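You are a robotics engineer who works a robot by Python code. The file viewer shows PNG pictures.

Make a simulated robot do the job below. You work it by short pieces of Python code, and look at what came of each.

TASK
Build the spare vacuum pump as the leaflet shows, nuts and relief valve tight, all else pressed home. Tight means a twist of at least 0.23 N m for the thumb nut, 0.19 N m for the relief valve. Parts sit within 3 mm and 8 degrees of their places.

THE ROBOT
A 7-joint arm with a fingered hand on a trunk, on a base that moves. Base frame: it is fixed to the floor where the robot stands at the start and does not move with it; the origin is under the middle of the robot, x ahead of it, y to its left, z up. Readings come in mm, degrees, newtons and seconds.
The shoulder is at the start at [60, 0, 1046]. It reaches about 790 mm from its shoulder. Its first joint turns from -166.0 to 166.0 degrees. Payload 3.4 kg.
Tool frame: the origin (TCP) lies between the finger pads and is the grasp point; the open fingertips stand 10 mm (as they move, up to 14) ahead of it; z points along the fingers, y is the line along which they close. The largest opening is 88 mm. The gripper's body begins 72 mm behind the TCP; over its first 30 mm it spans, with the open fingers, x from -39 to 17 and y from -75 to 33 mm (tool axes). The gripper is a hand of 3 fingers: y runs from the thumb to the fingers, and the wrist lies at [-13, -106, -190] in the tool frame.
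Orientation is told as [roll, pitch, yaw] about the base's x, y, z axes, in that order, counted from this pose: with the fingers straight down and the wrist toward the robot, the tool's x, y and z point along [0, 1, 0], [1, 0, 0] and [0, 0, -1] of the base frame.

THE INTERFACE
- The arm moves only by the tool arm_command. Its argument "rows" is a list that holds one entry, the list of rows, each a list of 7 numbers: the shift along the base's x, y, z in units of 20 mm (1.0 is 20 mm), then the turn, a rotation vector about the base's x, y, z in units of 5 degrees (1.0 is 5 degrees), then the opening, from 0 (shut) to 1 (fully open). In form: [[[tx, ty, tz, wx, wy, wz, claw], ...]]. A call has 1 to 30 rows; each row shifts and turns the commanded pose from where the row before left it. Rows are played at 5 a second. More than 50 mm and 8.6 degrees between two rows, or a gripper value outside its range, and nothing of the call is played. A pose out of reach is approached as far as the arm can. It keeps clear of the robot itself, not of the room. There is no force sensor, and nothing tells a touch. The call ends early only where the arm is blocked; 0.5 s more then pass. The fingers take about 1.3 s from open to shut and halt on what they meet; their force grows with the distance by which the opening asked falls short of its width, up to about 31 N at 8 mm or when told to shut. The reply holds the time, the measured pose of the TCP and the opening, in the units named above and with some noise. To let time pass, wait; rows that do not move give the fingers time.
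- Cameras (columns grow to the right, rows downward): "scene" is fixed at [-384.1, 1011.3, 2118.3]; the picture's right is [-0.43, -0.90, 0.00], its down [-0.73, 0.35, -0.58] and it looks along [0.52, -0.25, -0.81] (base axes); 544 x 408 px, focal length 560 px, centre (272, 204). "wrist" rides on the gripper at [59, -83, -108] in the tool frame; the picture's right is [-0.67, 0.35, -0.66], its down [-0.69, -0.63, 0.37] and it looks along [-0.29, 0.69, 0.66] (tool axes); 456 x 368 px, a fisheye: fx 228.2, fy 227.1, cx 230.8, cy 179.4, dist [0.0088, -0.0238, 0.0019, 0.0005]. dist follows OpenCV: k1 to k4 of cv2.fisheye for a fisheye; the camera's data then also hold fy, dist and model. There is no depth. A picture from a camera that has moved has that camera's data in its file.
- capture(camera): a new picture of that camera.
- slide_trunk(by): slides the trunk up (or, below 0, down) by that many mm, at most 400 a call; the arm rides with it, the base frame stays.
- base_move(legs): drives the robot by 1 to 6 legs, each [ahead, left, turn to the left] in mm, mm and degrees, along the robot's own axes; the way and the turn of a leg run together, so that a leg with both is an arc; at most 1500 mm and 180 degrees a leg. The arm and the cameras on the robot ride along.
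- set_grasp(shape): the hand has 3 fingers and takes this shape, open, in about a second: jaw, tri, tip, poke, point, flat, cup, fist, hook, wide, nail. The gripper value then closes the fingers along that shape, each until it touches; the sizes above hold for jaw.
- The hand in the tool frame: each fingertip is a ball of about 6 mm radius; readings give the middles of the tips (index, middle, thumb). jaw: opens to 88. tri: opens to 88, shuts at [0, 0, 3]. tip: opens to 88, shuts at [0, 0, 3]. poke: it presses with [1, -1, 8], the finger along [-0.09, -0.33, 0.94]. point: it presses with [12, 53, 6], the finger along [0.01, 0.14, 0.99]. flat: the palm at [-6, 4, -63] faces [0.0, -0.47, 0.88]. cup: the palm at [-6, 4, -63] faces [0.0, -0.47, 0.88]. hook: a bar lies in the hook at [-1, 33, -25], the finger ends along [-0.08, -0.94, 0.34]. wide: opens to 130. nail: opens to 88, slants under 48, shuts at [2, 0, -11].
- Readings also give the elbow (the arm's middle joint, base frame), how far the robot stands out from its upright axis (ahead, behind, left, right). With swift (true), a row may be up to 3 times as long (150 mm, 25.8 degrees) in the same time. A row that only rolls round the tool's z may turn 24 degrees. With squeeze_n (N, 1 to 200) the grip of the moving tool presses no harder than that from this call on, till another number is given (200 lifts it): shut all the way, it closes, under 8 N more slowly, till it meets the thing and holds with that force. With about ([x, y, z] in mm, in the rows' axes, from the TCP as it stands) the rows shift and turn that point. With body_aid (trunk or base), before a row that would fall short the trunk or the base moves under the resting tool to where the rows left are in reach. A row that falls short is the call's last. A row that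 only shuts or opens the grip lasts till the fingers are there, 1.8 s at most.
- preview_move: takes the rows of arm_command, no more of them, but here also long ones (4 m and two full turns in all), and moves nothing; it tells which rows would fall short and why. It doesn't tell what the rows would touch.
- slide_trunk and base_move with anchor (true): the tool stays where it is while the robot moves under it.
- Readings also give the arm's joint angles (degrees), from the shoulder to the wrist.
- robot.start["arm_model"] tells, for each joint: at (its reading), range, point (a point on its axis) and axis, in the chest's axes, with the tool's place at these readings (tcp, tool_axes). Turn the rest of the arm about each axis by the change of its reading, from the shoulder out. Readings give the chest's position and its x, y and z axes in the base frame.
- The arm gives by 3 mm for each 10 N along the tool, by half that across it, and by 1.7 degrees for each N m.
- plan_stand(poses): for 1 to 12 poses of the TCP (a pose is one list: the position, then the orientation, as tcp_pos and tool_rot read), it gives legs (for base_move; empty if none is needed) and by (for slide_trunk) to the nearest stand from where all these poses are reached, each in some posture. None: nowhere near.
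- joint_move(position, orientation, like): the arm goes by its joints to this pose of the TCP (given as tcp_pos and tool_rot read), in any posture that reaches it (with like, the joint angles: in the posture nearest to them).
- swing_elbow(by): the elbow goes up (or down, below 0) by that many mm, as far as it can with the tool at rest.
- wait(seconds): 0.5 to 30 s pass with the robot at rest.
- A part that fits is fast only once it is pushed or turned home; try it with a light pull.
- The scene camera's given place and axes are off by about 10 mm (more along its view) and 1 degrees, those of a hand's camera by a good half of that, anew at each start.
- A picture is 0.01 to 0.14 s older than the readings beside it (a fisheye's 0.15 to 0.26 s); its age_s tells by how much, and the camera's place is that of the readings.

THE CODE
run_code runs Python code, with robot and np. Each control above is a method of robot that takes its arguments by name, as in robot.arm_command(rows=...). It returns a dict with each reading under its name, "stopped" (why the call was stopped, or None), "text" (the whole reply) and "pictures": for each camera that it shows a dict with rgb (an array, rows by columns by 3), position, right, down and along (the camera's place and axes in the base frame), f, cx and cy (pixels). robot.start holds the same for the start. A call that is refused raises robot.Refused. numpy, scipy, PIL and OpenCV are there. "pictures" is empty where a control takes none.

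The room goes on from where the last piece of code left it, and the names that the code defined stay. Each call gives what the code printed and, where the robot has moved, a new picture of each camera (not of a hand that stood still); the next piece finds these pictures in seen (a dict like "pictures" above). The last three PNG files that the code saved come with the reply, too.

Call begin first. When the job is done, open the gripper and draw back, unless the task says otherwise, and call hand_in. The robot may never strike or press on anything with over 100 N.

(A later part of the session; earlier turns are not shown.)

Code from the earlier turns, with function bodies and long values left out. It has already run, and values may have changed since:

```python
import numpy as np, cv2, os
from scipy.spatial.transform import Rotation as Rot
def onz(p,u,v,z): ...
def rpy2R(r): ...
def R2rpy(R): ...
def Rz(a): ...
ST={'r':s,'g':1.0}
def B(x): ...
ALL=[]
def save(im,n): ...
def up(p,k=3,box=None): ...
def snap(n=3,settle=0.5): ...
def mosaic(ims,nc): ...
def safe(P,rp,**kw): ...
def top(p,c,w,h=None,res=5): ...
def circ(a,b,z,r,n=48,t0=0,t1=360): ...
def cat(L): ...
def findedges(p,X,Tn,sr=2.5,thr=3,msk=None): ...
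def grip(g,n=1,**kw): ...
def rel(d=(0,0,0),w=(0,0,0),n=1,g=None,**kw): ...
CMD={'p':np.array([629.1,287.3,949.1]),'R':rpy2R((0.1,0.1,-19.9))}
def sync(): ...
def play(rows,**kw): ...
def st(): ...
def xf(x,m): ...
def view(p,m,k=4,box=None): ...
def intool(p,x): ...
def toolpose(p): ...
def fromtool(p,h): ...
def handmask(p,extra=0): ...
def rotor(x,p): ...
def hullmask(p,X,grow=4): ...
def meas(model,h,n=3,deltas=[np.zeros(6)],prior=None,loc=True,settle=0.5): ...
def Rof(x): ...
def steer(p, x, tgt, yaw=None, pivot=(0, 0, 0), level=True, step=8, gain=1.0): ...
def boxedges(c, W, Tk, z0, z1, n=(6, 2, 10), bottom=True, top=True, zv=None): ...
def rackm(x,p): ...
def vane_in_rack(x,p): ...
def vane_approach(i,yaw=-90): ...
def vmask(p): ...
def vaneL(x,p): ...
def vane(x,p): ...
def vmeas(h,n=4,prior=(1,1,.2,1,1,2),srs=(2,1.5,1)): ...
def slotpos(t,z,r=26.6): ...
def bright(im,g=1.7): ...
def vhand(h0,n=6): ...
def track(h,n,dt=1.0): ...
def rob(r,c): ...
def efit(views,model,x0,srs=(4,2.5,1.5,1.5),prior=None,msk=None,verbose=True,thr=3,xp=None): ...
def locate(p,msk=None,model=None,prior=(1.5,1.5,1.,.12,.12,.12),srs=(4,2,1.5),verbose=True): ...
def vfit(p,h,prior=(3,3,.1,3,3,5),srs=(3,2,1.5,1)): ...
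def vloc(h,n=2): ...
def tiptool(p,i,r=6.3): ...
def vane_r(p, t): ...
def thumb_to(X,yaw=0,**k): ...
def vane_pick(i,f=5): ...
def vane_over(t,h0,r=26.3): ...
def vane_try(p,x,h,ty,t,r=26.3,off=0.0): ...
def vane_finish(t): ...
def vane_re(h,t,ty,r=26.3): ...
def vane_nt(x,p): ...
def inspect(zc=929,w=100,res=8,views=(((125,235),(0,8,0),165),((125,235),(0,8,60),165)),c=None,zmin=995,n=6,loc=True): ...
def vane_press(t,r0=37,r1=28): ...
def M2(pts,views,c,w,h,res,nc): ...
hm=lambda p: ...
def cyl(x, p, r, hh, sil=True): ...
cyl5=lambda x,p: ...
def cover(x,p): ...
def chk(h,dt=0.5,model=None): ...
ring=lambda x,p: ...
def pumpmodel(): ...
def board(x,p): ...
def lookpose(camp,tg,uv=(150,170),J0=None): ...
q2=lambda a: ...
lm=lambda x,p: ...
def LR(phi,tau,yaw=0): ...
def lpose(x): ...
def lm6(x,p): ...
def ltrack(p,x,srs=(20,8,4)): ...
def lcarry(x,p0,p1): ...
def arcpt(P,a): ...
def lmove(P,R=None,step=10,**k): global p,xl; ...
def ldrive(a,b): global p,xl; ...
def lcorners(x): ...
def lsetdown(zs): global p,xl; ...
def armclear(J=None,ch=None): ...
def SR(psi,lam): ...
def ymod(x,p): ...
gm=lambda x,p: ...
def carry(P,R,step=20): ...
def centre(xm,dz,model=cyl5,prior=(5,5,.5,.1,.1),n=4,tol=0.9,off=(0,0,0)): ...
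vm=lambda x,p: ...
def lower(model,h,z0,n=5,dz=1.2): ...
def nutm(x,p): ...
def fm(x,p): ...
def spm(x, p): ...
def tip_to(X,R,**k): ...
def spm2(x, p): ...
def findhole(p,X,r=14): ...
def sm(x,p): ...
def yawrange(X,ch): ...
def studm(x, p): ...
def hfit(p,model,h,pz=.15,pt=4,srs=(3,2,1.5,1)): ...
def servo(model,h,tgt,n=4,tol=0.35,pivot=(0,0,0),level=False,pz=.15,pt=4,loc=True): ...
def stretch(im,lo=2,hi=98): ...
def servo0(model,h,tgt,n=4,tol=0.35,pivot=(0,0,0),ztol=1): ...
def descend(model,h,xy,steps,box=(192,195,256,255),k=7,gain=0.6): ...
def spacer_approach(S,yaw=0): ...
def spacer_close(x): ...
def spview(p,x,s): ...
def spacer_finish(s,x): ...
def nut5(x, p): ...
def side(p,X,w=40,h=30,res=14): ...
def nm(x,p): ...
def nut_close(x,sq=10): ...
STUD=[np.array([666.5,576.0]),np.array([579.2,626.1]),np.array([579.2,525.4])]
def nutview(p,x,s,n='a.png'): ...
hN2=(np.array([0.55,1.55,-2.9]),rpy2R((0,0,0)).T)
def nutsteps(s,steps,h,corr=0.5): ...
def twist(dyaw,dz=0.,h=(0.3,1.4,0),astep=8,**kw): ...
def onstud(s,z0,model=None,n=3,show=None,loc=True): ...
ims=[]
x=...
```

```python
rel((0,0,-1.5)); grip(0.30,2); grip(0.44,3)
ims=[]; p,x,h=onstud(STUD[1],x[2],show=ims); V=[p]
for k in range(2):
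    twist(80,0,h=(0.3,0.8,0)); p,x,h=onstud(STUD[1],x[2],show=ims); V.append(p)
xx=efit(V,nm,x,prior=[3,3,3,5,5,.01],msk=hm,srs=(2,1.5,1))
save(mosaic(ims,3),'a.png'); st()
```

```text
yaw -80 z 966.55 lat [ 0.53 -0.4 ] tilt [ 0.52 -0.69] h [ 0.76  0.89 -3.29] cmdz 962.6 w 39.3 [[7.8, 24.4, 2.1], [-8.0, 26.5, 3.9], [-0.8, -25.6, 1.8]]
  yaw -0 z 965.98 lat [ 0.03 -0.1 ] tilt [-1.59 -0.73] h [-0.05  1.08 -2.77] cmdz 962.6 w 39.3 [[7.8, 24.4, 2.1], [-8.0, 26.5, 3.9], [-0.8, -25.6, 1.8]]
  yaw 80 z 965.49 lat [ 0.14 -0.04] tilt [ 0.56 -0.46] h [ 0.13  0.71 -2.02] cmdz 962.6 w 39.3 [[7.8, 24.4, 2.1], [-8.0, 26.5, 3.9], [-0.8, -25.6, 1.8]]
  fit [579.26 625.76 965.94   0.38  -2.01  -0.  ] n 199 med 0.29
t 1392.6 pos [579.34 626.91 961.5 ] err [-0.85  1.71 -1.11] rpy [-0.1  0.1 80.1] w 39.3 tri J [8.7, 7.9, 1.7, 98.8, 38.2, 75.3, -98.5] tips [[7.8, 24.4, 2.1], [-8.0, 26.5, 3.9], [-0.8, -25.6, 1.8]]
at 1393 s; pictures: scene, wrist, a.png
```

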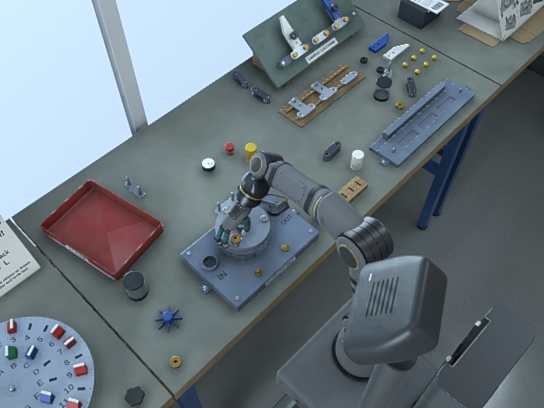

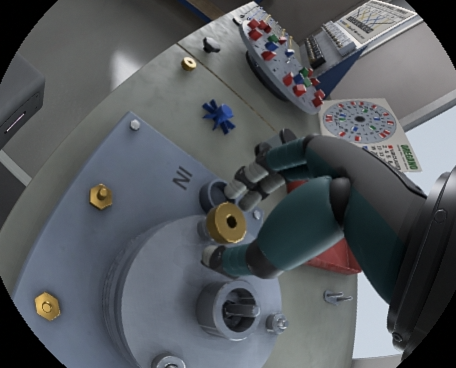

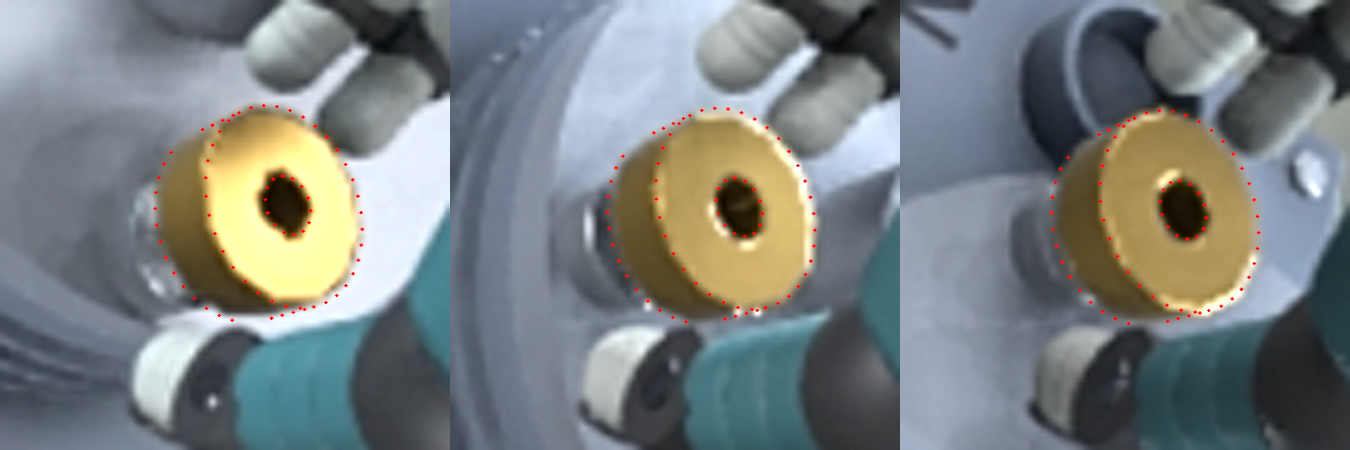

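```python
STUD[1]=np.array([579.25,625.9])
def recentre(s,z,model=None,want=(0.3,1.1,-2.4),tol=0.7,n=3,show=None):
    for i in range(n):
        p,x,h=onstud(s,z,model,n=2,show=show if i==0 else None); z=x[2]
        tp,Rp=toolpose(p); d=Rp@(h-np.array(want))
        if np.abs(d).max()<tol or i==n-1: break
        rel(d*0.8)
    return p,x,h
def stroke(ang=160,dz=-0.5,sq=12,g0=0.44,g1=0.36,hh=(0.3,1.1,0)):
    grip(g1,1); grip(0.0,1,squeeze_n=sq); grip(0.0,2)
    twist(-ang,dz,h=hh); r=ST['r']; info=(r['grip_width'],r['fingertips'])
    if ST['bad']: print('BAD',r['joint angles']); return False
    grip(g1-0.05,1); grip(g0,2)
    twist(ang,0,h=hh); print('   end of stroke',info)
    return not ST['bad']
ims=[]; Z=[x[2]]
for k in range(4):
    p,x,h=recentre(STUD[1],x[2]); 
    if not stroke(): break
    p,x,h=onstud(STUD[1],x[2]-0.5,show=ims); Z.append(x[2])
print(Z); save(mosaic(ims,4),'a.png'); st()
```

```text
yaw 80 z 965.66 lat [0.08 0.18] tilt [ 1.23 -1.14] h [ 0.12  0.69 -2.21] cmdz 962.6 w 39.3 [[7.8, 24.4, 2.1], [-8.0, 26.5, 3.9], [-0.8, -25.6, 1.8]]
   end of stroke (18.4, [[7.5, 15.4, 3.3], [-6.9, 16.0, 4.0], [0.9, -15.9, 1.5]])
  yaw 80 z 965.21 lat [-0.35 -0.11] tilt [0.26 2.37] h [ 0.21  0.13 -1.38] cmdz 962.1 w 37.2 [[6.5, 26.7, 3.5], [-7.3, 24.3, 3.6], [0.3, -25.9, 2.1]]
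  yaw 80 z 965.21 lat [-0.33 -0.09] tilt [0.28 2.31] h [ 0.19  0.16 -1.36] cmdz 962.1 w 37.2 [[6.5, 26.7, 3.5], [-7.3, 24.3, 3.6], [0.3, -25.9, 2.1]]
  yaw 80 z 965.17 lat [-0.17 -0.02] tilt [1.43 2.16] h [-0.08  1.24 -2.61] cmdz 961.3 w 37.2 [[6.5, 26.7, 3.5], [-7.3, 24.3, 3.6], [0.3, -25.9, 2.1]]
   end of stroke (20.6, [[8.1, 16.3, 2.9], [-7.1, 15.3, 3.8], [0.2, -16.1, 2.0]])
  yaw 80 z 964.58 lat [-0.27  0.01] tilt [1.64 3.06] h [-0.16  1.41 -2.29] cmdz 960.8 w 39.5 [[6.9, 24.7, 3.6], [-6.6, 24.5, 3.5], [0.3, -25.4, 1.3]]
  yaw 80 z 964.59 lat [-0.2   0.05] tilt [1.53 2.8 ] h [-0.28  1.4  -2.36] cmdz 960.8 w 39.5 [[6.9, 24.7, 3.6], [-6.6, 24.5, 3.5], [0.3, -25.4, 1.3]]
   end of stroke (18.6, [[8.6, 15.0, 4.4], [-7.7, 16.9, 2.6], [1.1, -17.1, 2.1]])
  yaw 80 z 964.23 lat [0.01 0.11] tilt [ 0.44 -0.9 ] h [ 1.06  2.05 -1.3 ] cmdz 960.3 w 37.6 [[6.6, 25.3, 4.1], [-6.7, 26.1, 4.3], [0.2, -25.9, 2.1]]
  yaw 80 z 964.03 lat [0.1  0.21] tilt [ 0.74 -1.17] h [ 1.05  2.16 -1.15] cmdz 960.3 w 37.6 [[6.6, 25.3, 4.1], [-6.7, 26.1, 4.3], [0.2, -25.9, 2.1]]
  yaw 80 z 964.09 lat [0.04 0.24] tilt [ 0.95 -0.88] h [-0.13  1.15 -1.36] cmdz 959.3 w 37.6 [[6.6, 25.3, 4.1], [-6.7, 26.1, 4.3], [0.2, -25.9, 2.1]]
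  yaw 80 z 964.08 lat [0.05 0.09] tilt [-0.51 -1.29] h [-0.25  0.57 -2.71] cmdz 958.5 w 37.6 [[6.6, 25.3, 4.1], [-6.7, 26.1, 4.3], [0.2, -25.9, 2.1]]
   end of stroke (19.0, [[7.1, 16.3, 2.8], [-7.3, 14.5, 3.7], [0.1, -16.1, 2.1]])
  yaw 80 z 963.21 lat [-0.24  0.11] tilt [0.67 2.11] h [ 0.16  0.91 -2.61] cmdz 958.0 w 37.4 [[8.0, 25.1, 4.2], [-7.2, 25.2, 2.5], [0.3, -25.5, 1.8]]
[np.float64(965.4880426963515), np.float64(965.2115987653727), np.float64(964.5793020771644), np.float64(964.2286584086349), np.float64(963.2102886768575)]
t 1457.4 pos [579.54 626.3  960.3 ] err [-0.51  0.94  2.34] rpy [-0.1 -0.1 80. ] w 37.4 tri J [4.0, 8.0, -3.5, 99.4, 39.1, 75.2, -99.4] tips [[8.0, 25.1, 4.2], [-7.2, 25.2, 2.5], [0.3, -25.5, 1.8]]
at 1457 s; pictures: scene, wrist, a.png
```

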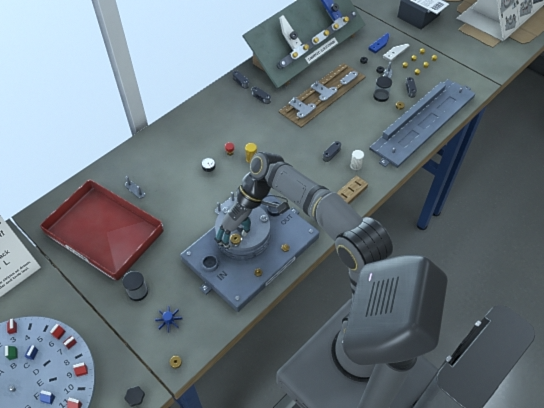

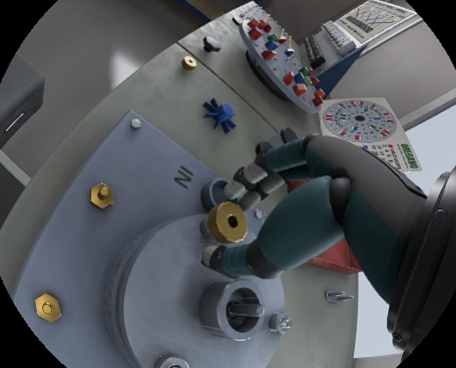

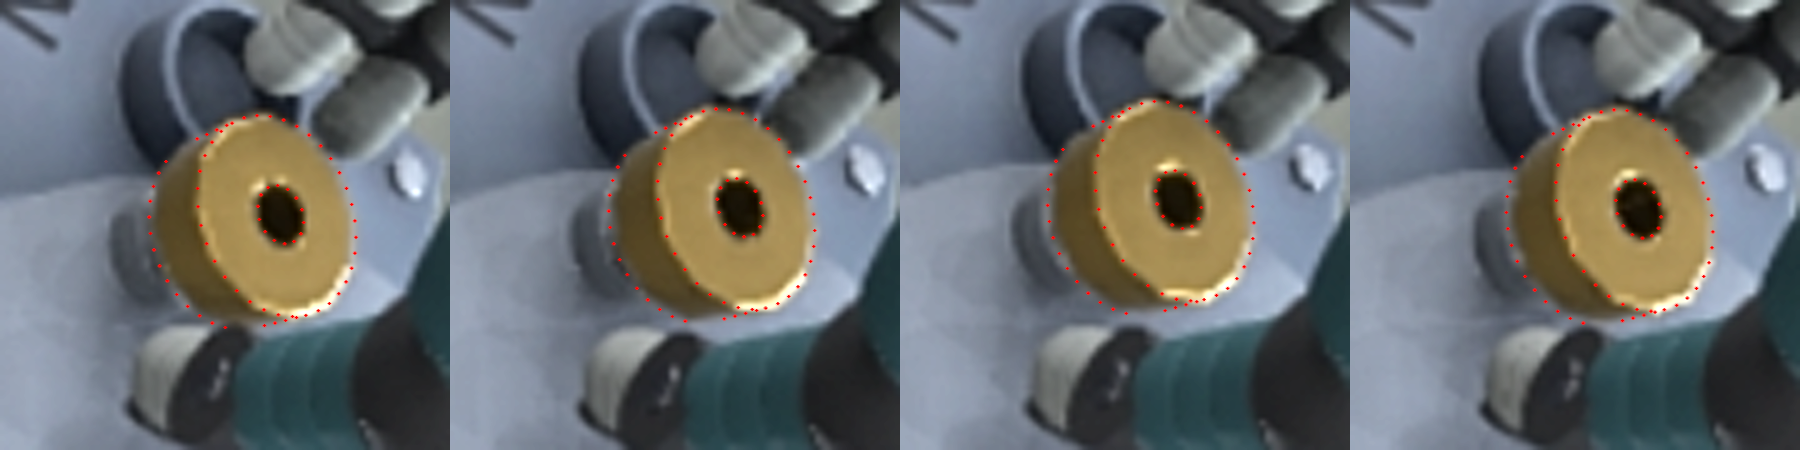

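```python
ims=[]
for k in range(3):
    p,x,h=recentre(STUD[1],x[2],tol=0.9); 
    if not stroke(): break
    p,x,h=onstud(STUD[1],x[2]-0.5,show=ims); Z.append(x[2])
print(np.round(Z,2)); save(mosaic(ims,4),'a.png'); st()
def phase(p,x,R=13.75,k=12,hh=10.3,show=False):
    # angle of the polygon's corners, from the radius of the outline against the angle
    X,Tn=circ(0,0,0,R-0.3,120); Xw,Tw=xf(x,(X,Tn)); e=findedges(p,Xw,Tw,1.5,3,handmask(p)); t=np.arctan2(X[:,1],X[:,0])
    W=np.array([onz(p,u,v,x[2]) for u,v in e[0]])-x[:3]; r=np.hypot(W[:,0],W[:,1]); t=np.arctan2(W[:,1],W[:,0]); ok=e[2]
    A_=np.c_[np.ones(len(t)),np.cos(t),np.sin(t),np.cos(2*t),np.sin(2*t),np.cos(k*t),np.sin(k*t)][ok]; w=np.ones(ok.sum())
    for _ in range(4):
        c=np.linalg.lstsq(A_*w[:,None],r[ok]*w,rcond=None)[0]; res=r[ok]-A_@c; w=1/np.sqrt(1+(res/0.25)**2)
    return round(float(np.degrees(np.arctan2(c[6],c[5]))/k%(360/k)),1),round(float(np.hypot(c[5],c[6])),3),int(ok.sum())
for q_ in ALL[-8:]:
    xq=efit([q_],nm,np.r_[STUD[1],x[2],0,0,0],prior=[.5,.5,3,.5,.5,.01],msk=hm,srs=(4,2.5,1.5,1),verbose=False); print(q_['id'],round(xq[2],1),[phase(q_,xq,k=k) for k in (10,12,14)])
```

```text
yaw 80 z 963.27 lat [-0.28  0.11] tilt [0.86 2.35] h [ 0.16  0.87 -2.69] cmdz 958.0 w 37.4 [[8.0, 25.1, 4.2], [-7.2, 25.2, 2.5], [0.3, -25.5, 1.8]]
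   end of stroke (19.4, [[8.0, 14.9, 3.9], [-8.3, 16.9, 2.1], [0.1, -15.0, 2.1]])
  yaw 80 z 963.01 lat [-0.36 -0.1 ] tilt [-0.32  2.  ] h [-0.25  0.59 -1.87] cmdz 957.5 w 37.0 [[6.7, 24.6, 3.8], [-7.4, 25.3, 3.5], [-1.3, -26.1, 1.9]]
  yaw 80 z 962.99 lat [-0.34 -0.07] tilt [-0.21  1.95] h [-0.26  0.66 -1.87] cmdz 957.5 w 37.0 [[6.7, 24.6, 3.8], [-7.4, 25.3, 3.5], [-1.3, -26.1, 1.9]]
   end of stroke (20.9, [[7.0, 15.1, 3.0], [-8.6, 16.4, 2.3], [-0.1, -15.9, 1.8]])
  yaw 80 z 962.38 lat [-0.02  0.14] tilt [0.7  0.34] h [-0.03  1.36 -1.46] cmdz 957.0 w 38.4 [[6.7, 24.2, 2.9], [-7.3, 25.4, 2.0], [0.7, -25.2, 2.8]]
  yaw 80 z 962.33 lat [-0.13  0.09] tilt [0.49 1.6 ] h [-0.01  1.28 -1.49] cmdz 957.0 w 38.4 [[6.7, 24.2, 2.9], [-7.3, 25.4, 2.0], [0.7, -25.2, 2.8]]
  yaw 80 z 962.29 lat [-0.16 -0.02] tilt [0.48 2.03] h [ 0.49  0.32 -1.89] cmdz 956.2 w 38.4 [[6.7, 24.2, 2.9], [-7.3, 25.4, 2.0], [0.7, -25.2, 2.8]]
   end of stroke (18.5, [[7.0, 15.8, 4.4], [-7.4, 16.0, 3.7], [-1.0, -15.9, 1.6]])
  yaw 80 z 962.00 lat [0.   0.15] tilt [ 0.7  -0.32] h [ 0.24  0.94 -1.07] cmdz 955.7 w 37.3 [[7.6, 25.7, 3.6], [-7.7, 26.3, 4.9], [-0.2, -26.9, 1.7]]
[965.49 965.21 964.58 964.23 963.21 963.01 962.38 962.  ]
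t 1503.6 pos [579.48 624.72 961.5 ] err [-0.83 -0.74  5.77] rpy [ 0.   0.1 79.8] w 37.3 tri J [2.6, 8.0, -5.0, 99.2, 39.1, 75.4, -99.1] tips [[7.6, 25.7, 3.6], [-7.7, 26.3, 4.9], [-0.2, -26.9, 1.7]]
448 962.8 [(19.5, 0.124, 95), (27.9, 0.111, 95), (2.7, 0.059, 95)]
449 962.8 [(18.9, 0.158, 96), (27.7, 0.107, 96), (25.5, 0.021, 96)]
450 963.0 [(14.5, 0.074, 96), (25.0, 0.074, 96), (2.9, 0.068, 96)]
451 962.9 [(15.0, 0.065, 96), (25.7, 0.066, 96), (3.8, 0.062, 96)]
452 961.8 [(13.8, 0.108, 96), (16.6, 0.168, 96), (18.6, 0.124, 96)]
453 961.7 [(15.1, 0.143, 97), (15.9, 0.167, 97), (17.8, 0.138, 97)]
454 962.1 [(3.3, 0.065, 99), (15.3, 0.041, 99), (25.2, 0.066, 99)]
455 961.0 [(13.2, 0.108, 104), (10.2, 0.176, 104), (18.0, 0.089, 104)]
at 1504 s; pictures: scene, wrist, a.png
```

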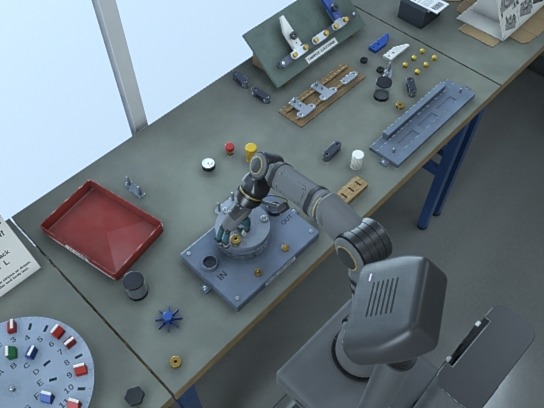

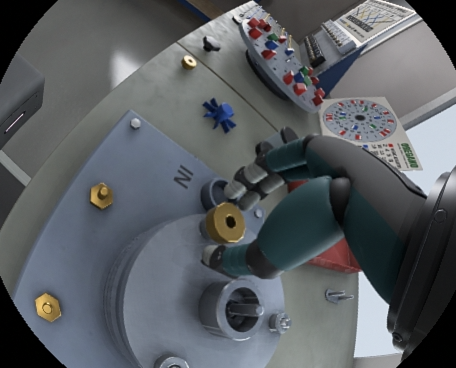

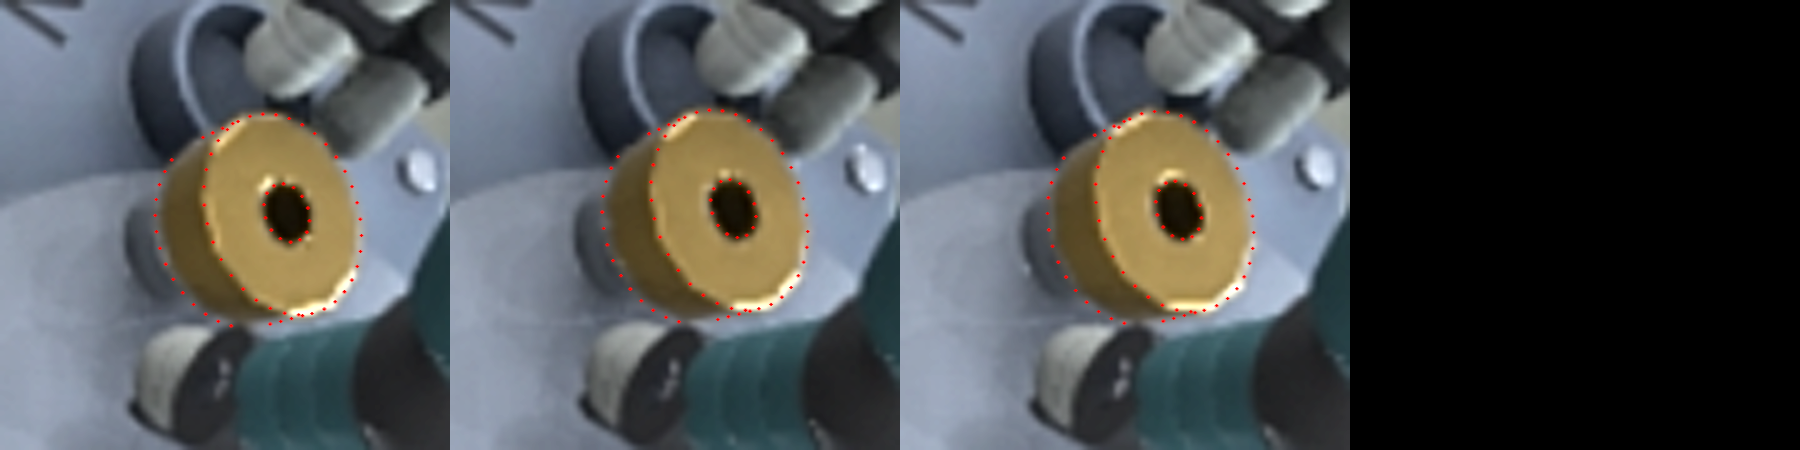

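```python
def slowstroke(s,z,segs=(40,40,40,40),sq=12,g0=0.44,g1=0.36,dzdeg=1.25/360,hh=(0.3,1.1,0),model=None,show=None,back=True):
    grip(g1,1); grip(0.0,1,squeeze_n=sq); grip(0.0,2); tot=0
    p,x,h=onstud(s,z,model,n=2,show=show)
    for a in segs:
        twist(-a,-a*dzdeg,h=hh); tot+=a
        p,x,h=onstud(s,x[2],model,n=2,show=show); print('      phase',phase(p,x),'yaw pic-read',round(R2rpy(toolpose(p)[1])[2]-R2rpy(p['tR'])[2],2))
    grip(g1-0.05,1); grip(g0,2)
    if back: twist(tot,0,h=hh)
    return p,x
ims=[]
for k in range(2):
    p,x,h=recentre(STUD[1],x[2],tol=0.9)
    slowstroke(STUD[1],x[2],show=ims)
    p,x,h=onstud(STUD[1],x[2]-0.5); Z.append(x[2])
print(np.round(Z,2)); save(mosaic([cv2.resize(i,(390,390)) for i in ims],5),'a.png')
```

```text
yaw 80 z 961.97 lat [-0.01  0.08] tilt [ 0.75 -0.22] h [ 0.55  0.95 -1.32] cmdz 955.7 w 37.3 [[7.6, 25.7, 3.6], [-7.7, 26.3, 4.9], [-0.2, -26.9, 1.7]]
  yaw 80 z 961.80 lat [-0.03  0.23] tilt [2.16 0.37] h [ 0.25  0.75 -2.5 ] cmdz 954.9 w 37.3 [[7.6, 25.7, 3.6], [-7.7, 26.3, 4.9], [-0.2, -26.9, 1.7]]
  yaw 80 z 961.73 lat [0.05 0.02] tilt [-0.25 -0.48] h [-0.02  0.83 -2.54] cmdz 954.9 w 21.0 [[6.8, 14.8, 2.7], [-8.5, 14.5, 2.9], [-0.2, -16.5, 1.9]]
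  yaw 40 z 961.59 lat [ 0.04 -0.22] tilt [-4.6  -0.13] h [-0.95  0.47 -2.26] cmdz 954.7 w 20.2 [[6.8, 14.8, 2.7], [-8.5, 14.5, 2.9], [-1.3, -17.1, 2.6]]
      phase (7.4, 0.209, 36) yaw pic-read 0.0
  yaw 0 z 961.82 lat [-0.2  -0.39] tilt [-3.33  0.52] h [-0.38  0.92 -2.29] cmdz 954.6 w 20.1 [[6.8, 14.8, 2.7], [-8.2, 16.1, 2.9], [-0.3, -15.5, 2.3]]
      phase (25.4, 0.128, 32) yaw pic-read -0.01
  yaw -40 z 961.74 lat [-0.14 -0.44] tilt [-5.11  3.53] h [ 0.06  1.24 -2.8 ] cmdz 954.4 w 20.3 [[7.0, 15.9, 2.7], [-8.2, 16.1, 2.9], [-0.3, -15.5, 2.3]]
      phase (13.5, 0.349, 28) yaw pic-read 0.01
  yaw -80 z 962.49 lat [ 0.13 -0.18] tilt [-2.26 -3.78] h [ 0.07  0.83 -3.62] cmdz 954.3 w 20.3 [[7.0, 15.9, 2.7], [-8.2, 16.1, 2.9], [-0.3, -15.5, 2.3]]
      phase (28.9, 0.251, 32) yaw pic-read -0.05
  yaw 80 z 961.41 lat [0.02 0.08] tilt [ 0.2 -1.3] h [-0.1   0.17 -1.85] cmdz 954.3 w 38.8 [[6.7, 24.9, 4.1], [-7.8, 25.3, 3.0], [-0.9, -25.8, 0.8]]
  yaw 80 z 961.39 lat [-0.02  0.12] tilt [-0.04 -1.28] h [-0.14  0.21 -1.83] cmdz 954.3 w 38.8 [[6.7, 24.9, 4.1], [-7.8, 25.3, 3.0], [-0.9, -25.8, 0.8]]
  yaw 80 z 961.40 lat [0.06 0.09] tilt [ 0.66 -0.45] h [ 0.01  1.3  -2.5 ] cmdz 953.9 w 38.8 [[6.7, 24.9, 4.1], [-7.8, 25.3, 3.0], [-0.9, -25.8, 0.8]]
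  yaw 80 z 961.12 lat [-0.   -0.16] tilt [-1.64  0.63] h [ 0.05  1.44 -2.55] cmdz 953.9 w 22.4 [[6.7, 17.0, 3.0], [-6.3, 16.1, 3.4], [1.0, -15.7, 1.6]]
  yaw 40 z 961.23 lat [-0.09 -0.04] tilt [-6.15  0.61] h [-0.33  1.43 -2.42] cmdz 953.7 w 21.7 [[8.1, 15.2, 3.3], [-7.5, 17.1, 3.4], [-1.7, -15.3, 2.6]]
      phase (8.4, 0.242, 36) yaw pic-read -0.03
  yaw 0 z 961.67 lat [-0.14 -0.22] tilt [-1.93 -0.46] h [-0.83  1.78 -2.69] cmdz 953.6 w 21.4 [[7.5, 15.6, 3.3], [-7.7, 17.2, 3.2], [-0.6, -15.6, 2.2]]
      phase (8.1, 0.329, 37) yaw pic-read 0.02
  yaw -40 z 961.75 lat [-0.23 -0.05] tilt [-0.12  2.31] h [-2.46  1.5  -2.34] cmdz 953.4 w 20.6 [[7.4, 16.3, 2.6], [-5.7, 17.1, 3.2], [2.2, -14.5, 2.0]]
      phase (27.5, 0.087, 31) yaw pic-read 0.04
  yaw -80 z 962.03 lat [-0.06 -0.27] tilt [ 1.   -0.89] h [-1.57  1.31 -2.8 ] cmdz 953.3 w 21.7 [[7.9, 15.2, 2.0], [-7.0, 17.1, 2.8], [0.8, -16.6, 2.7]]
      phase (27.6, 0.295, 35) yaw pic-read -0.04
  yaw 80 z 961.26 lat [-0.15 -0.06] tilt [-0.2   1.61] h [-0.25  0.89 -2.75] cmdz 953.3 w 38.5 [[7.3, 25.5, 3.0], [-6.8, 25.8, 2.4], [-0.4, -25.8, 2.2]]
[965.49 965.21 964.58 964.23 963.21 963.01 962.38 962.   961.41 961.26]
at 1545 s; pictures: scene, wrist, a.png
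```

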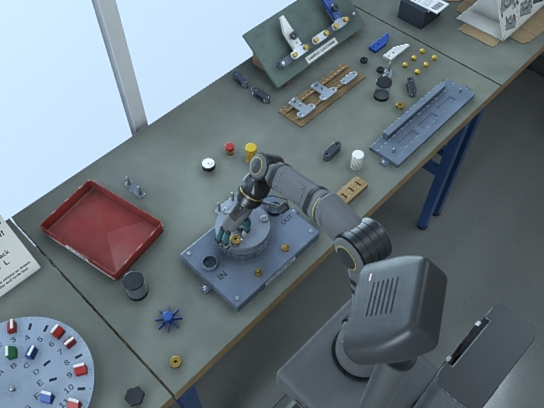

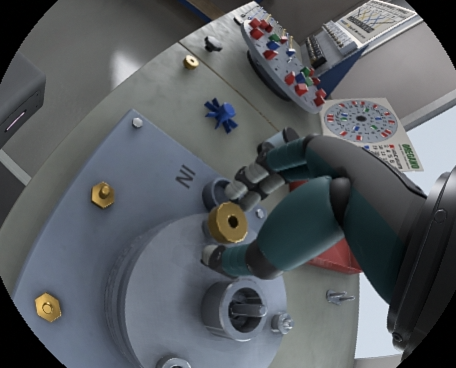

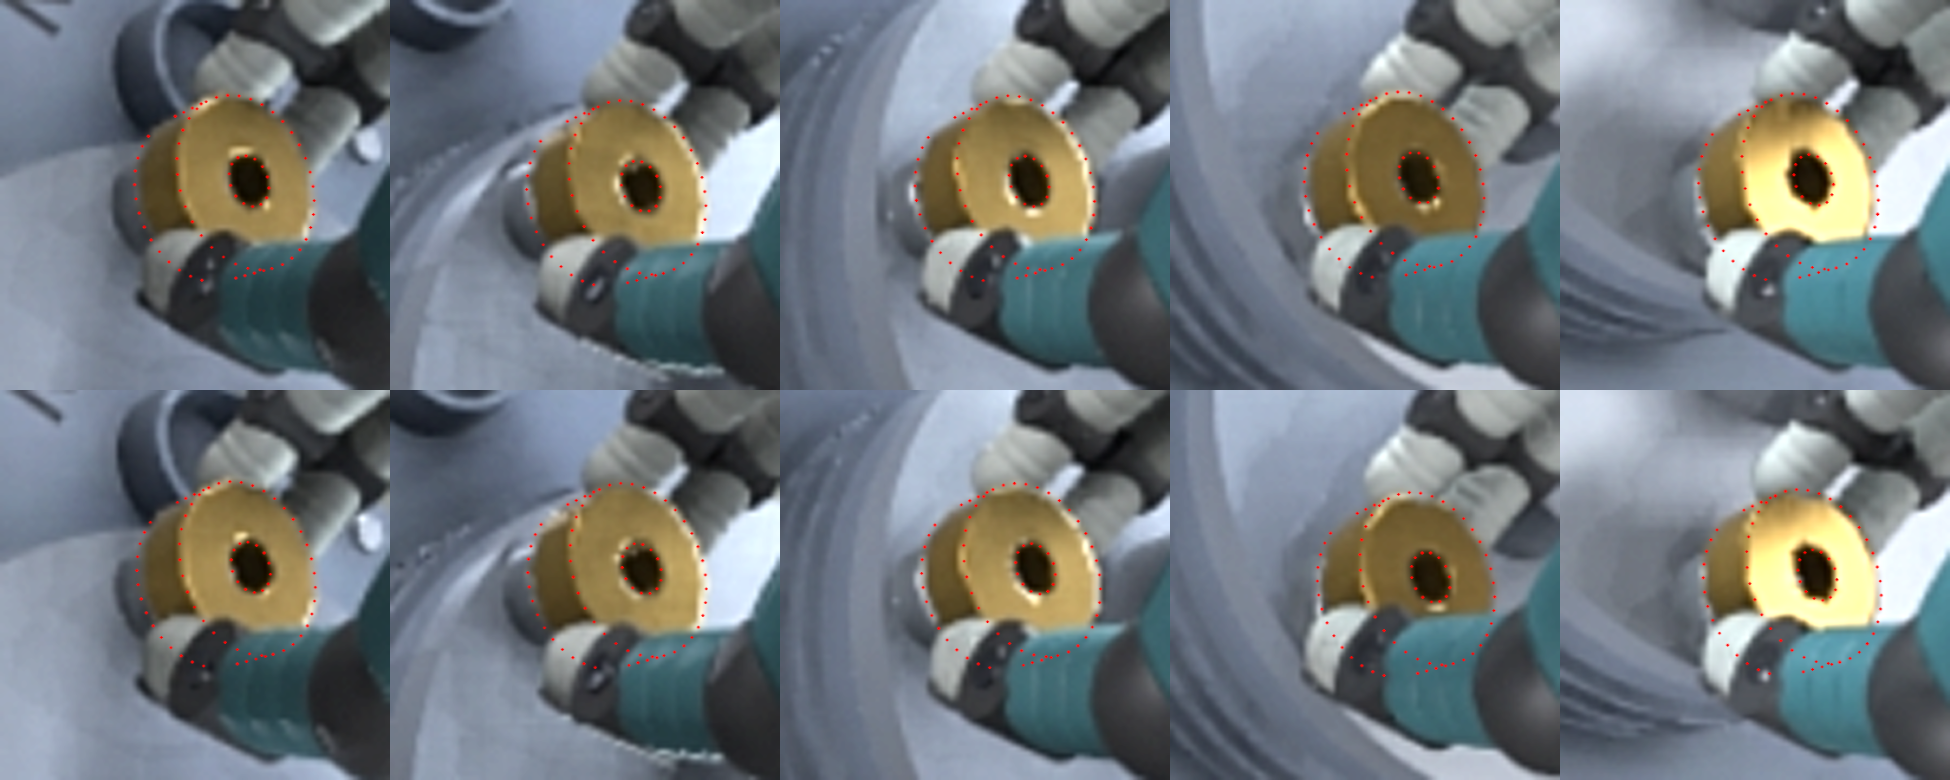

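```python
def windup(p,s,z,model=None):
    model=model or nm
    locate(p,hullmask(p,model(np.r_[s,z,0,0,0],p)[0]),prior=(3,3,3,1,1,1),srs=(4,2,1.5,1),verbose=False)
    Rp=toolpose(p)[1]; w=Rot.from_matrix(Rp@p['tR'].T).as_rotvec(degrees=True); w2=Rot.from_matrix(Rp@p['fR'].T).as_rotvec(degrees=True)
    return R2rpy(Rp)[2],R2rpy(p['tR'])[2],w,w2,toolpose(p)[0]-p['tp']
for q_ in ALL[-16:]:
    r=windup(q_,STUD[1],961.5); print(q_['id'],q_['w'],round(r[0],2),round(r[1],2),r[2],r[3],r[4])
```

```text
456 37.3 79.75 79.8 [ 0.01  0.02 -0.05] [-0.    0.01 -0.04] [-0.3   0.49 -0.58]
457 37.3 79.74 79.8 [ 0.03  0.   -0.06] [ 0.01 -0.01 -0.07] [-0.22 -0.52  0.99]
458 21.0 79.73 79.8 [ 0.05  0.03 -0.07] [ 0.03  0.01 -0.09] [-0.25 -0.63  0.99]
459 20.2 40.13 40.1 [ 0.09 -0.04  0.03] [ 0.12 -0.01  0.04] [-0.5  -0.34 -0.07]
460 20.1 0.21 0.2 [-0.02 -0.06  0.01] [-0.11 -0.1  -0.  ] [-0.73 -0.22  0.02]
461 20.3 -39.75 -39.8 [-0.35 -0.05  0.05] [-0.35 -0.04  0.09] [-0.73 -0.04 -0.39]
462 20.3 -79.78 -79.8 [-0.23  0.24  0.01] [-0.26  0.28  0.07] [-0.88  0.   -0.07]
463 38.8 80.08 80.0 [0.02 0.06 0.08] [0.01 0.03 0.03] [ 0.5  -0.39  0.26]
464 38.8 79.99 80.0 [-0.    0.08 -0.01] [-0.02  0.04 -0.04] [ 0.44 -0.37  0.25]
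465 38.8 79.95 79.9 [-0.04  0.11  0.05] [-0.01  0.04  0.01] [-0.13 -1.08 -0.11]
466 22.4 79.97 79.9 [-0.05 -0.02  0.07] [-0.01 -0.04  0.04] [-0.26 -1.01  0.06]
467 21.7 40.27 40.3 [ 0.15  0.14 -0.03] [ 0.13  0.08 -0.01] [-0.53 -0.44  0.24]
468 21.4 0.42 0.4 [-0.03 -0.    0.02] [-0.03  0.06  0.03] [-0.18 -0.11 -0.74]
469 20.6 -39.63 -39.7 [-0.27 -0.22  0.07] [-0.27 -0.16  0.06] [-0.   -0.13  0.02]
470 21.7 -79.66 -79.6 [-0.22  0.32 -0.06] [-0.22  0.33 -0.05] [-0.63 -0.93 -0.82]
471 38.5 80.13 80.1 [-0.15  0.05  0.03] [-0.05  0.02  0.06] [-1.02 -1.43 -0.4 ]
at 1545 s; pictures: none, as the robot has not moved
```

```python
def yawpic(s,z,model=None,n=3):
    p=snap(n); r=windup(p,s,z,model); return p,r[0]
def tighten(s,z,segs=(10,10,10,10),sq=200,g0=0.44,g1=0.36,hh=(0.3,1.1,0),model=None,show=None,back=True,box=(175,180,265,270)):
    grip(g1,1); grip(0.0,1,squeeze_n=sq); grip(0.0,3); tot=0
    p,y0=yawpic(s,z,model); print('  closed yaw',round(y0,2),'w',p['w'],p['tips'].tolist())
    if show is not None: show.append(bright(up(p,4,box),1.4))
    for a in segs:
        twist(-a,-a*1.25/360,h=hh,astep=4); tot+=a
        p,y=yawpic(s,z,model); print('  turned',tot,'lag',round(y-(y0-tot),2),'w',p['w'],p['tips'].tolist())
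        if show is not None: show.append(bright(up(p,4,box),1.4))
    grip(g1-0.05,1); grip(g0,2)
    p,y2=yawpic(s,z,model); print('  released: lag',round(y2-(y0-tot),2),'spring-back',round(y-y2,2),'=',round((y-y2)/1.7,2),'N m')
    if show is not None: show.append(bright(up(p,4,box),1.4))
    if back: twist(tot,0,h=hh)
    return y-y2
ims=[]; p,x,h=recentre(STUD[1],961.3,tol=0.7,want=(0.3,1.1,-2.0)); pb=p
tighten(STUD[1],961.3,show=ims)
p,x,h=onstud(STUD[1],961.3); print(phase(pb,x),phase(p,x))
ims+=[bright(up(pb,4,(175,180,265,270)),1.4),bright(up(p,4,(175,180,265,270)),1.4)]
save(mosaic(ims,4),'a.png')
```

```text
yaw 80 z 961.29 lat [-0.01  0.16] tilt [1.67 0.28] h [ 0.1   1.25 -2.02] cmdz 953.3 w 38.5 [[7.3, 25.5, 3.0], [-6.8, 25.8, 2.4], [-0.4, -25.8, 2.2]]
  closed yaw 79.92 w 16.1 [[6.2, 15.4, 2.9], [-8.7, 14.5, 2.6], [1.0, -14.7, 1.9]]
  turned 10 lag 0.16 w 15.2 [[6.8, 13.4, 3.2], [-8.7, 14.5, 2.6], [-3.2, -16.0, 2.1]]
  turned 20 lag 0.67 w 14.5 [[7.0, 13.1, 2.9], [-8.0, 15.1, 2.4], [-4.0, -16.2, 2.1]]
  turned 30 lag 0.84 w 14.5 [[8.8, 12.7, 3.6], [-8.0, 15.1, 2.4], [-3.0, -15.3, 1.8]]
  turned 40 lag 0.5 w 14.0 [[10.5, 13.1, 2.8], [-3.4, 15.4, 3.5], [3.6, -16.0, 2.3]]
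  released: lag 0.18 spring-back 0.32 = 0.19 N m
  yaw 80 z 961.22 lat [0.08 0.03] tilt [-0.23 -0.49] h [-0.36  0.58 -2.36] cmdz 953.2 w 38.3 [[6.9, 24.9, 2.1], [-7.2, 26.8, 3.2], [0.6, -24.9, 1.5]]
(27.2, 0.087, 98) (4.9, 0.119, 106)
at 1561 s; pictures: scene, wrist, a.png
```

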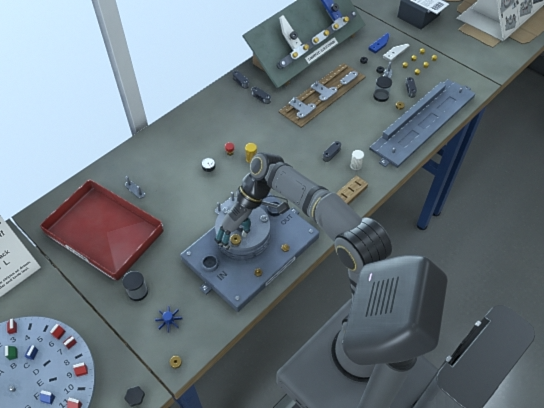

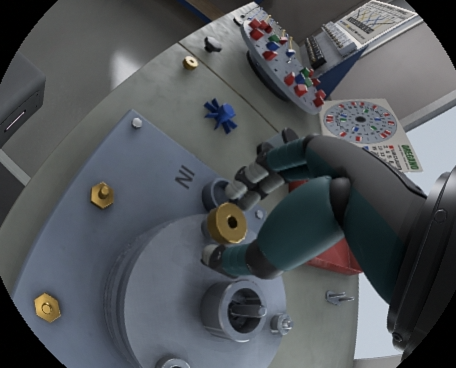

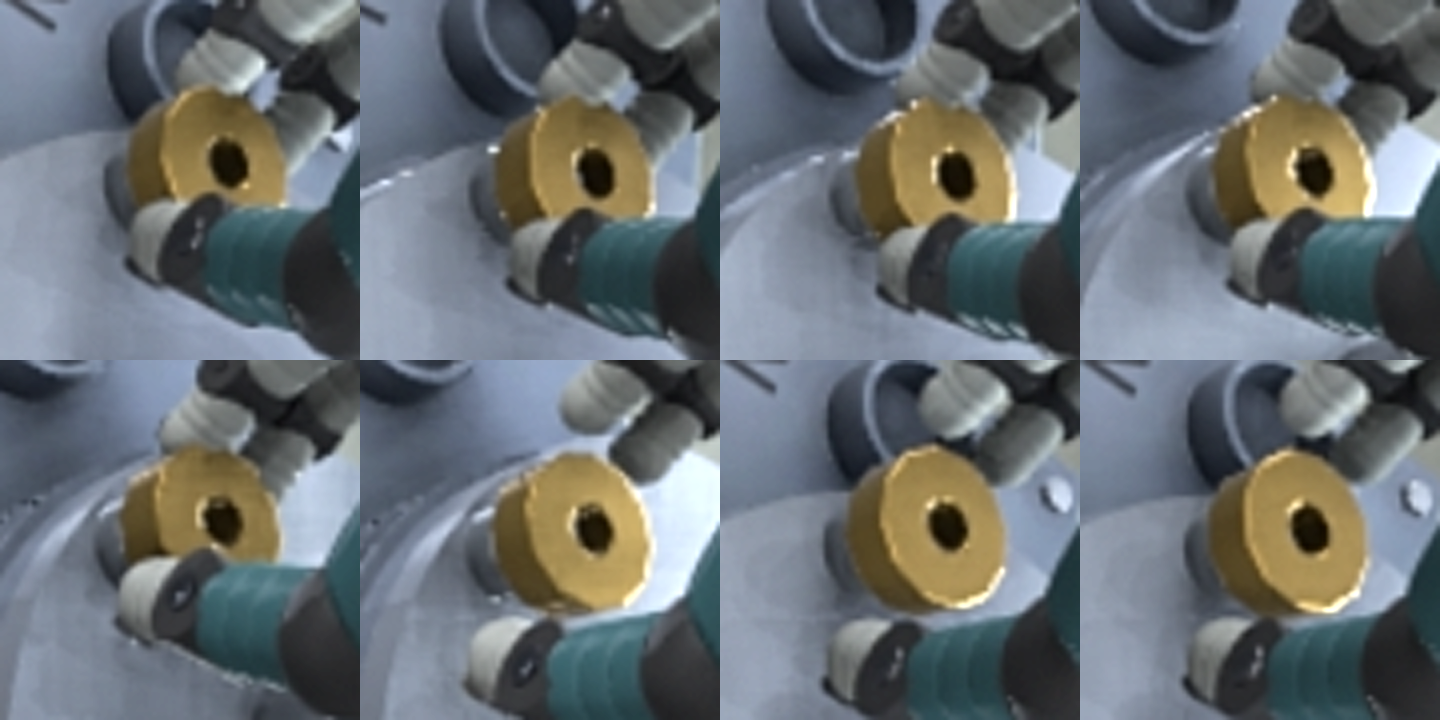

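```python
ims=[]; p,x,h=recentre(STUD[1],961.3,tol=0.6,want=(0.3,1.1,-2.0)); pb=p
tighten(STUD[1],961.3,segs=(10,7,7),show=ims)
p,x,h=onstud(STUD[1],961.3); print(phase(pb,x),phase(p,x))
def nuttop(p,x,res=14,w=34): return bright(top(p,x[:3],w,w,res),1.4)
save(mosaic(ims,5),'a.png')
xb=efit([pb],nm,x,prior=[3,3,.05,.5,.5,.01],msk=hm,verbose=False)
save(np.hstack([nuttop(pb,xb),nuttop(p,x)]),'b.png')
```

```text
yaw 80 z 961.14 lat [0.01 0.1 ] tilt [ 0.16 -0.1 ] h [-0.39  0.59 -2.36] cmdz 953.2 w 38.3 [[6.9, 24.9, 2.1], [-7.2, 26.8, 3.2], [0.6, -24.9, 1.5]]
  yaw 80 z 961.30 lat [-0.01  0.16] tilt [ 0.32 -1.11] h [ 0.28  0.83 -1.98] cmdz 953.5 w 38.3 [[6.9, 24.9, 2.1], [-7.2, 26.8, 3.2], [0.6, -24.9, 1.5]]
  closed yaw 79.94 w 15.7 [[8.9, 15.8, 2.8], [-6.8, 14.2, 3.0], [1.2, -15.0, 2.0]]
  turned 10 lag 0.23 w 15.2 [[10.4, 15.1, 3.2], [-5.1, 14.2, 3.2], [-2.2, -15.4, 1.8]]
  turned 17 lag 0.52 w 15.3 [[6.6, 15.5, 3.0], [-8.5, 11.7, 2.4], [-0.5, -14.8, 2.1]]
  turned 24 lag -0.18 w 15.7 [[4.5, 15.8, 3.2], [-6.2, 10.8, 2.3], [-0.9, -13.7, 1.4]]
  released: lag 0.19 spring-back -0.37 = -0.22 N m
  yaw 80 z 961.20 lat [-0.01  0.09] tilt [ 0.57 -0.35] h [ 0.76  1.54 -2.89] cmdz 953.4 w 38.0 [[6.8, 25.2, 2.5], [-7.2, 24.4, 2.5], [0.1, -25.8, 3.1]]
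(6.3, 0.19, 107) (4.3, 0.126, 90)
at 1577 s; pictures: scene, wrist, a.png, b.png
```

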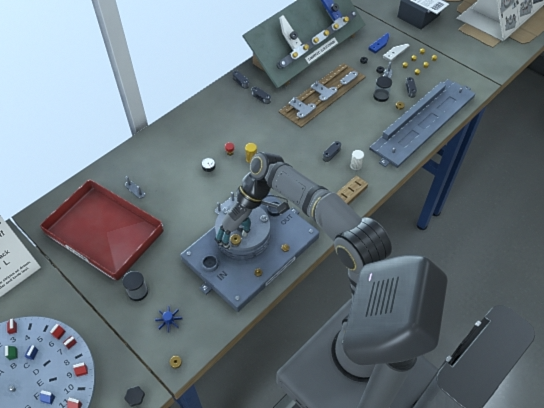

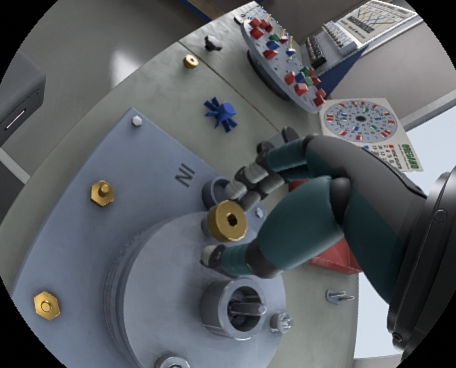

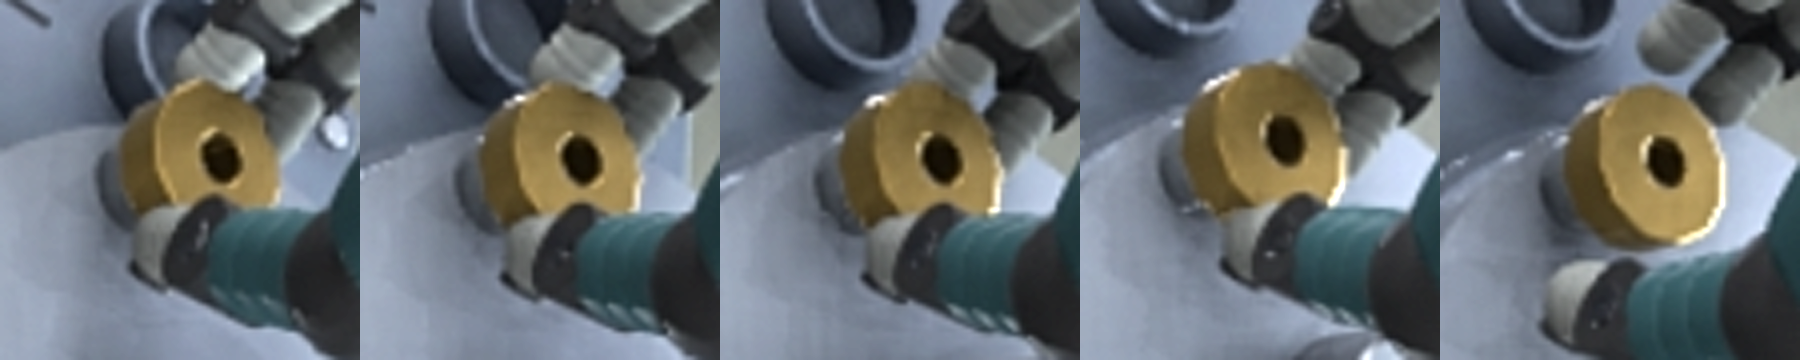

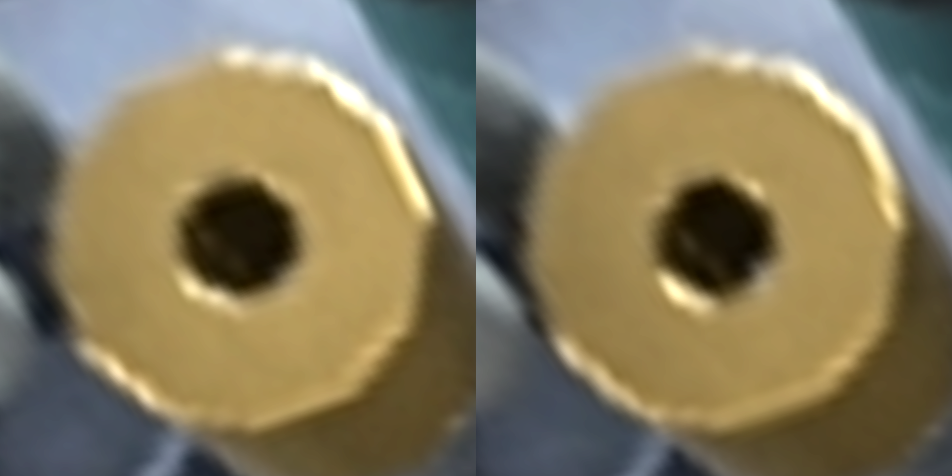

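```python
for q_ in ALL[-17:]:
    r=windup(q_,STUD[1],961.5); xq=efit([q_],nm,np.r_[STUD[1],961.5,0,0,0],prior=[.3,.3,1,.5,.5,.01],msk=hm,srs=(4,2.5,1.5,1),verbose=False)
    print(q_['id'],q_['w'],'pic',R2rpy(toolpose(q_)[1]),'read',R2rpy(q_['tR']),'pos',toolpose(q_)[0],q_['tp'],'h',intool(q_,xq)[0],q_['J'])
```

```text
471 38.5 pic [ 0.02  0.06 80.13] read [-0.  -0.1 80.1] pos [578.68 625.03 958.5 ] [579.7  626.46 958.9 ] h [-0.42  1.02 -2.72] [1.8, 8.1, -5.9, 99.5, 39.3, 75.3, -99.8]
472 38.5 pic [ 0.03  0.09 80.01] read [-0.  -0.1 80.1] pos [579.14 624.84 959.29] [580.04 626.22 959.5 ] h [ 0.03  1.11 -2.01] [1.8, 8.2, -5.9, 99.3, 39.3, 75.4, -99.7]
473 16.1 pic [ 0.06  0.05 79.92] read [ 0.  -0.1 80. ] pos [579.32 624.44 959.09] [580.1  626.09 959.3 ] h [ 0.31  1.47 -2.11] [1.8, 8.2, -5.9, 99.3, 39.3, 75.3, -99.7]
474 15.2 pic [ 0.2  -0.05 70.08] read [ 0.2  0.  70.2] pos [577.35 625.58 959.08] [577.37 626.79 958.2 ] h [-1.83  0.8  -2.31] [1.2, 4.1, -6.2, 104.4, 39.8, 68.5, -92.1]
475 14.5 pic [ 0.36 -0.09 60.59] read [ 0.2  0.1 60.5] pos [577.02 626.31 959.18] [576.9  627.82 959.4 ] h [-2.3   0.66 -2.03] [0.7, 0.4, -6.0, 108.6, 39.4, 62.0, -84.0]
476 14.5 pic [ 0.08 -0.07 50.75] read [ 0.  -0.1 50.7] pos [577.8  625.75 959.01] [578.4  625.55 959.2 ] h [-1.3   0.97 -2.17] [0.2, -3.5, -5.2, 112.7, 37.7, 54.8, -74.7]
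477 14.0 pic [-0.19 -0.28 40.42] read [-0.2 -0.2 40.4] pos [579.61 624.15 958.84] [580.21 625.52 957.8 ] h [ 1.35  0.84 -2.1 ] [0.1, -6.9, -3.5, 116.4, 34.4, 47.6, -63.2]
478 38.3 pic [-0.08 -0.19 40.1 ] read [-0.1 -0.3 40.1] pos [577.85 625.81 958.82] [579.07 626.48 957.2 ] h [-1.17  1.46 -2.02] [0.1, -7.2, -3.2, 116.6, 34.2, 47.4, -62.6]
479 38.3 pic [-0.08 -0.16 80.16] read [-0.1 -0.2 80.2] pos [578.88 625.41 958.88] [578.98 625.66 958.3 ] h [-0.38  0.62 -2.28] [1.4, 8.1, -6.4, 99.6, 39.6, 75.3, -100.1]
480 38.3 pic [-0.04 -0.15 80.12] read [-0.1 -0.2 80.2] pos [578.81 625.48 958.79] [578.88 625.7  958.3 ] h [-0.43  0.58 -2.31] [1.4, 8.1, -6.4, 99.6, 39.6, 75.3, -100.0]
481 38.3 pic [-0.07 -0.13 80.13] read [-0.1 -0.2 80.2] pos [579.39 625.19 959.35] [579.72 626.23 958.2 ] h [ 0.26  0.83 -1.85] [1.4, 8.2, -6.4, 99.3, 39.6, 75.4, -100.0]
482 15.7 pic [-0.18 -0.11 79.94] read [-0.2 -0.1 80. ] pos [580.8  624.34 959.19] [581.12 624.54 959.3 ] h [ 1.67  1.35 -1.8 ] [1.4, 8.3, -6.4, 99.3, 39.6, 75.3, -100.0]
483 15.2 pic [-0.32 -0.21 70.17] read [-0.2 -0.1 70.3] pos [580.59 624.39 959.04] [580.54 625.29 958.6 ] h [ 1.71  0.98 -2.14] [0.8, 4.3, -6.7, 104.1, 40.0, 68.3, -92.6]
484 15.3 pic [-0.24 -0.26 63.46] read [-0.3 -0.3 63.4] pos [580.41 624.23 958.92] [581.36 624.34 957.9 ] h [ 1.86  1.02 -2.35] [0.5, 1.6, -6.7, 107.2, 39.9, 63.6, -87.2]
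485 15.7 pic [-0.18 -0.25 55.76] read [-0.4 -0.3 55.7] pos [583.73 621.3  958.44] [584.26 621.23 958.1 ] h [ 5.76  1.19 -2.59] [0.2, -0.9, -6.4, 110.0, 38.9, 58.4, -80.4]
486 38.0 pic [ 0.05 -0.12 56.13] read [-0.  -0.1 56.2] pos [579.44 624.52 958.78] [580.21 625.52 958.7 ] h [ 0.92  1.27 -2.43] [0.1, -1.1, -6.3, 110.3, 39.0, 58.7, -80.4]
487 38.0 pic [-0.2   0.02 80.15] read [-0.3 -0.1 80.2] pos [579.77 624.37 958.33] [578.54 625.07 957.2 ] h [ 0.8   1.46 -2.95] [1.4, 8.3, -6.4, 99.4, 39.5, 75.2, -100.1]
at 1577 s; pictures: none, as the robot has not moved
```

```python
rel((0,0,60),n=4); sync(); grip(0.48,1,squeeze_n=200)
V=[]
for P,rp in [((500,820,1010),(0,0,50)),((480,900,930),(0,0,20)),((468,910,905),(0,0,55))]:
    if safe(P,rp,step=25): V.append(snap(4))
st()
A=(V,(530,880,865),260,260,2.5,3)
save(mosaic([bright(top(p,*A[1:5]),1.3) for p in V],3),'a.png')
```

```text
t 1585.9 pos [467.45 912.16 903.2 ] err [-0.55  2.16 -1.8 ] rpy [ 0.1 -0.1 55.1] w 41.7 tri J [6.1, 3.0, 56.4, 117.7, 3.7, 23.9, -9.2] tips [[6.7, 26.8, 3.7], [-7.1, 27.0, 2.4], [0.5, -28.1, 2.4]]
at 1586 s; pictures: scene, wrist, a.png
```

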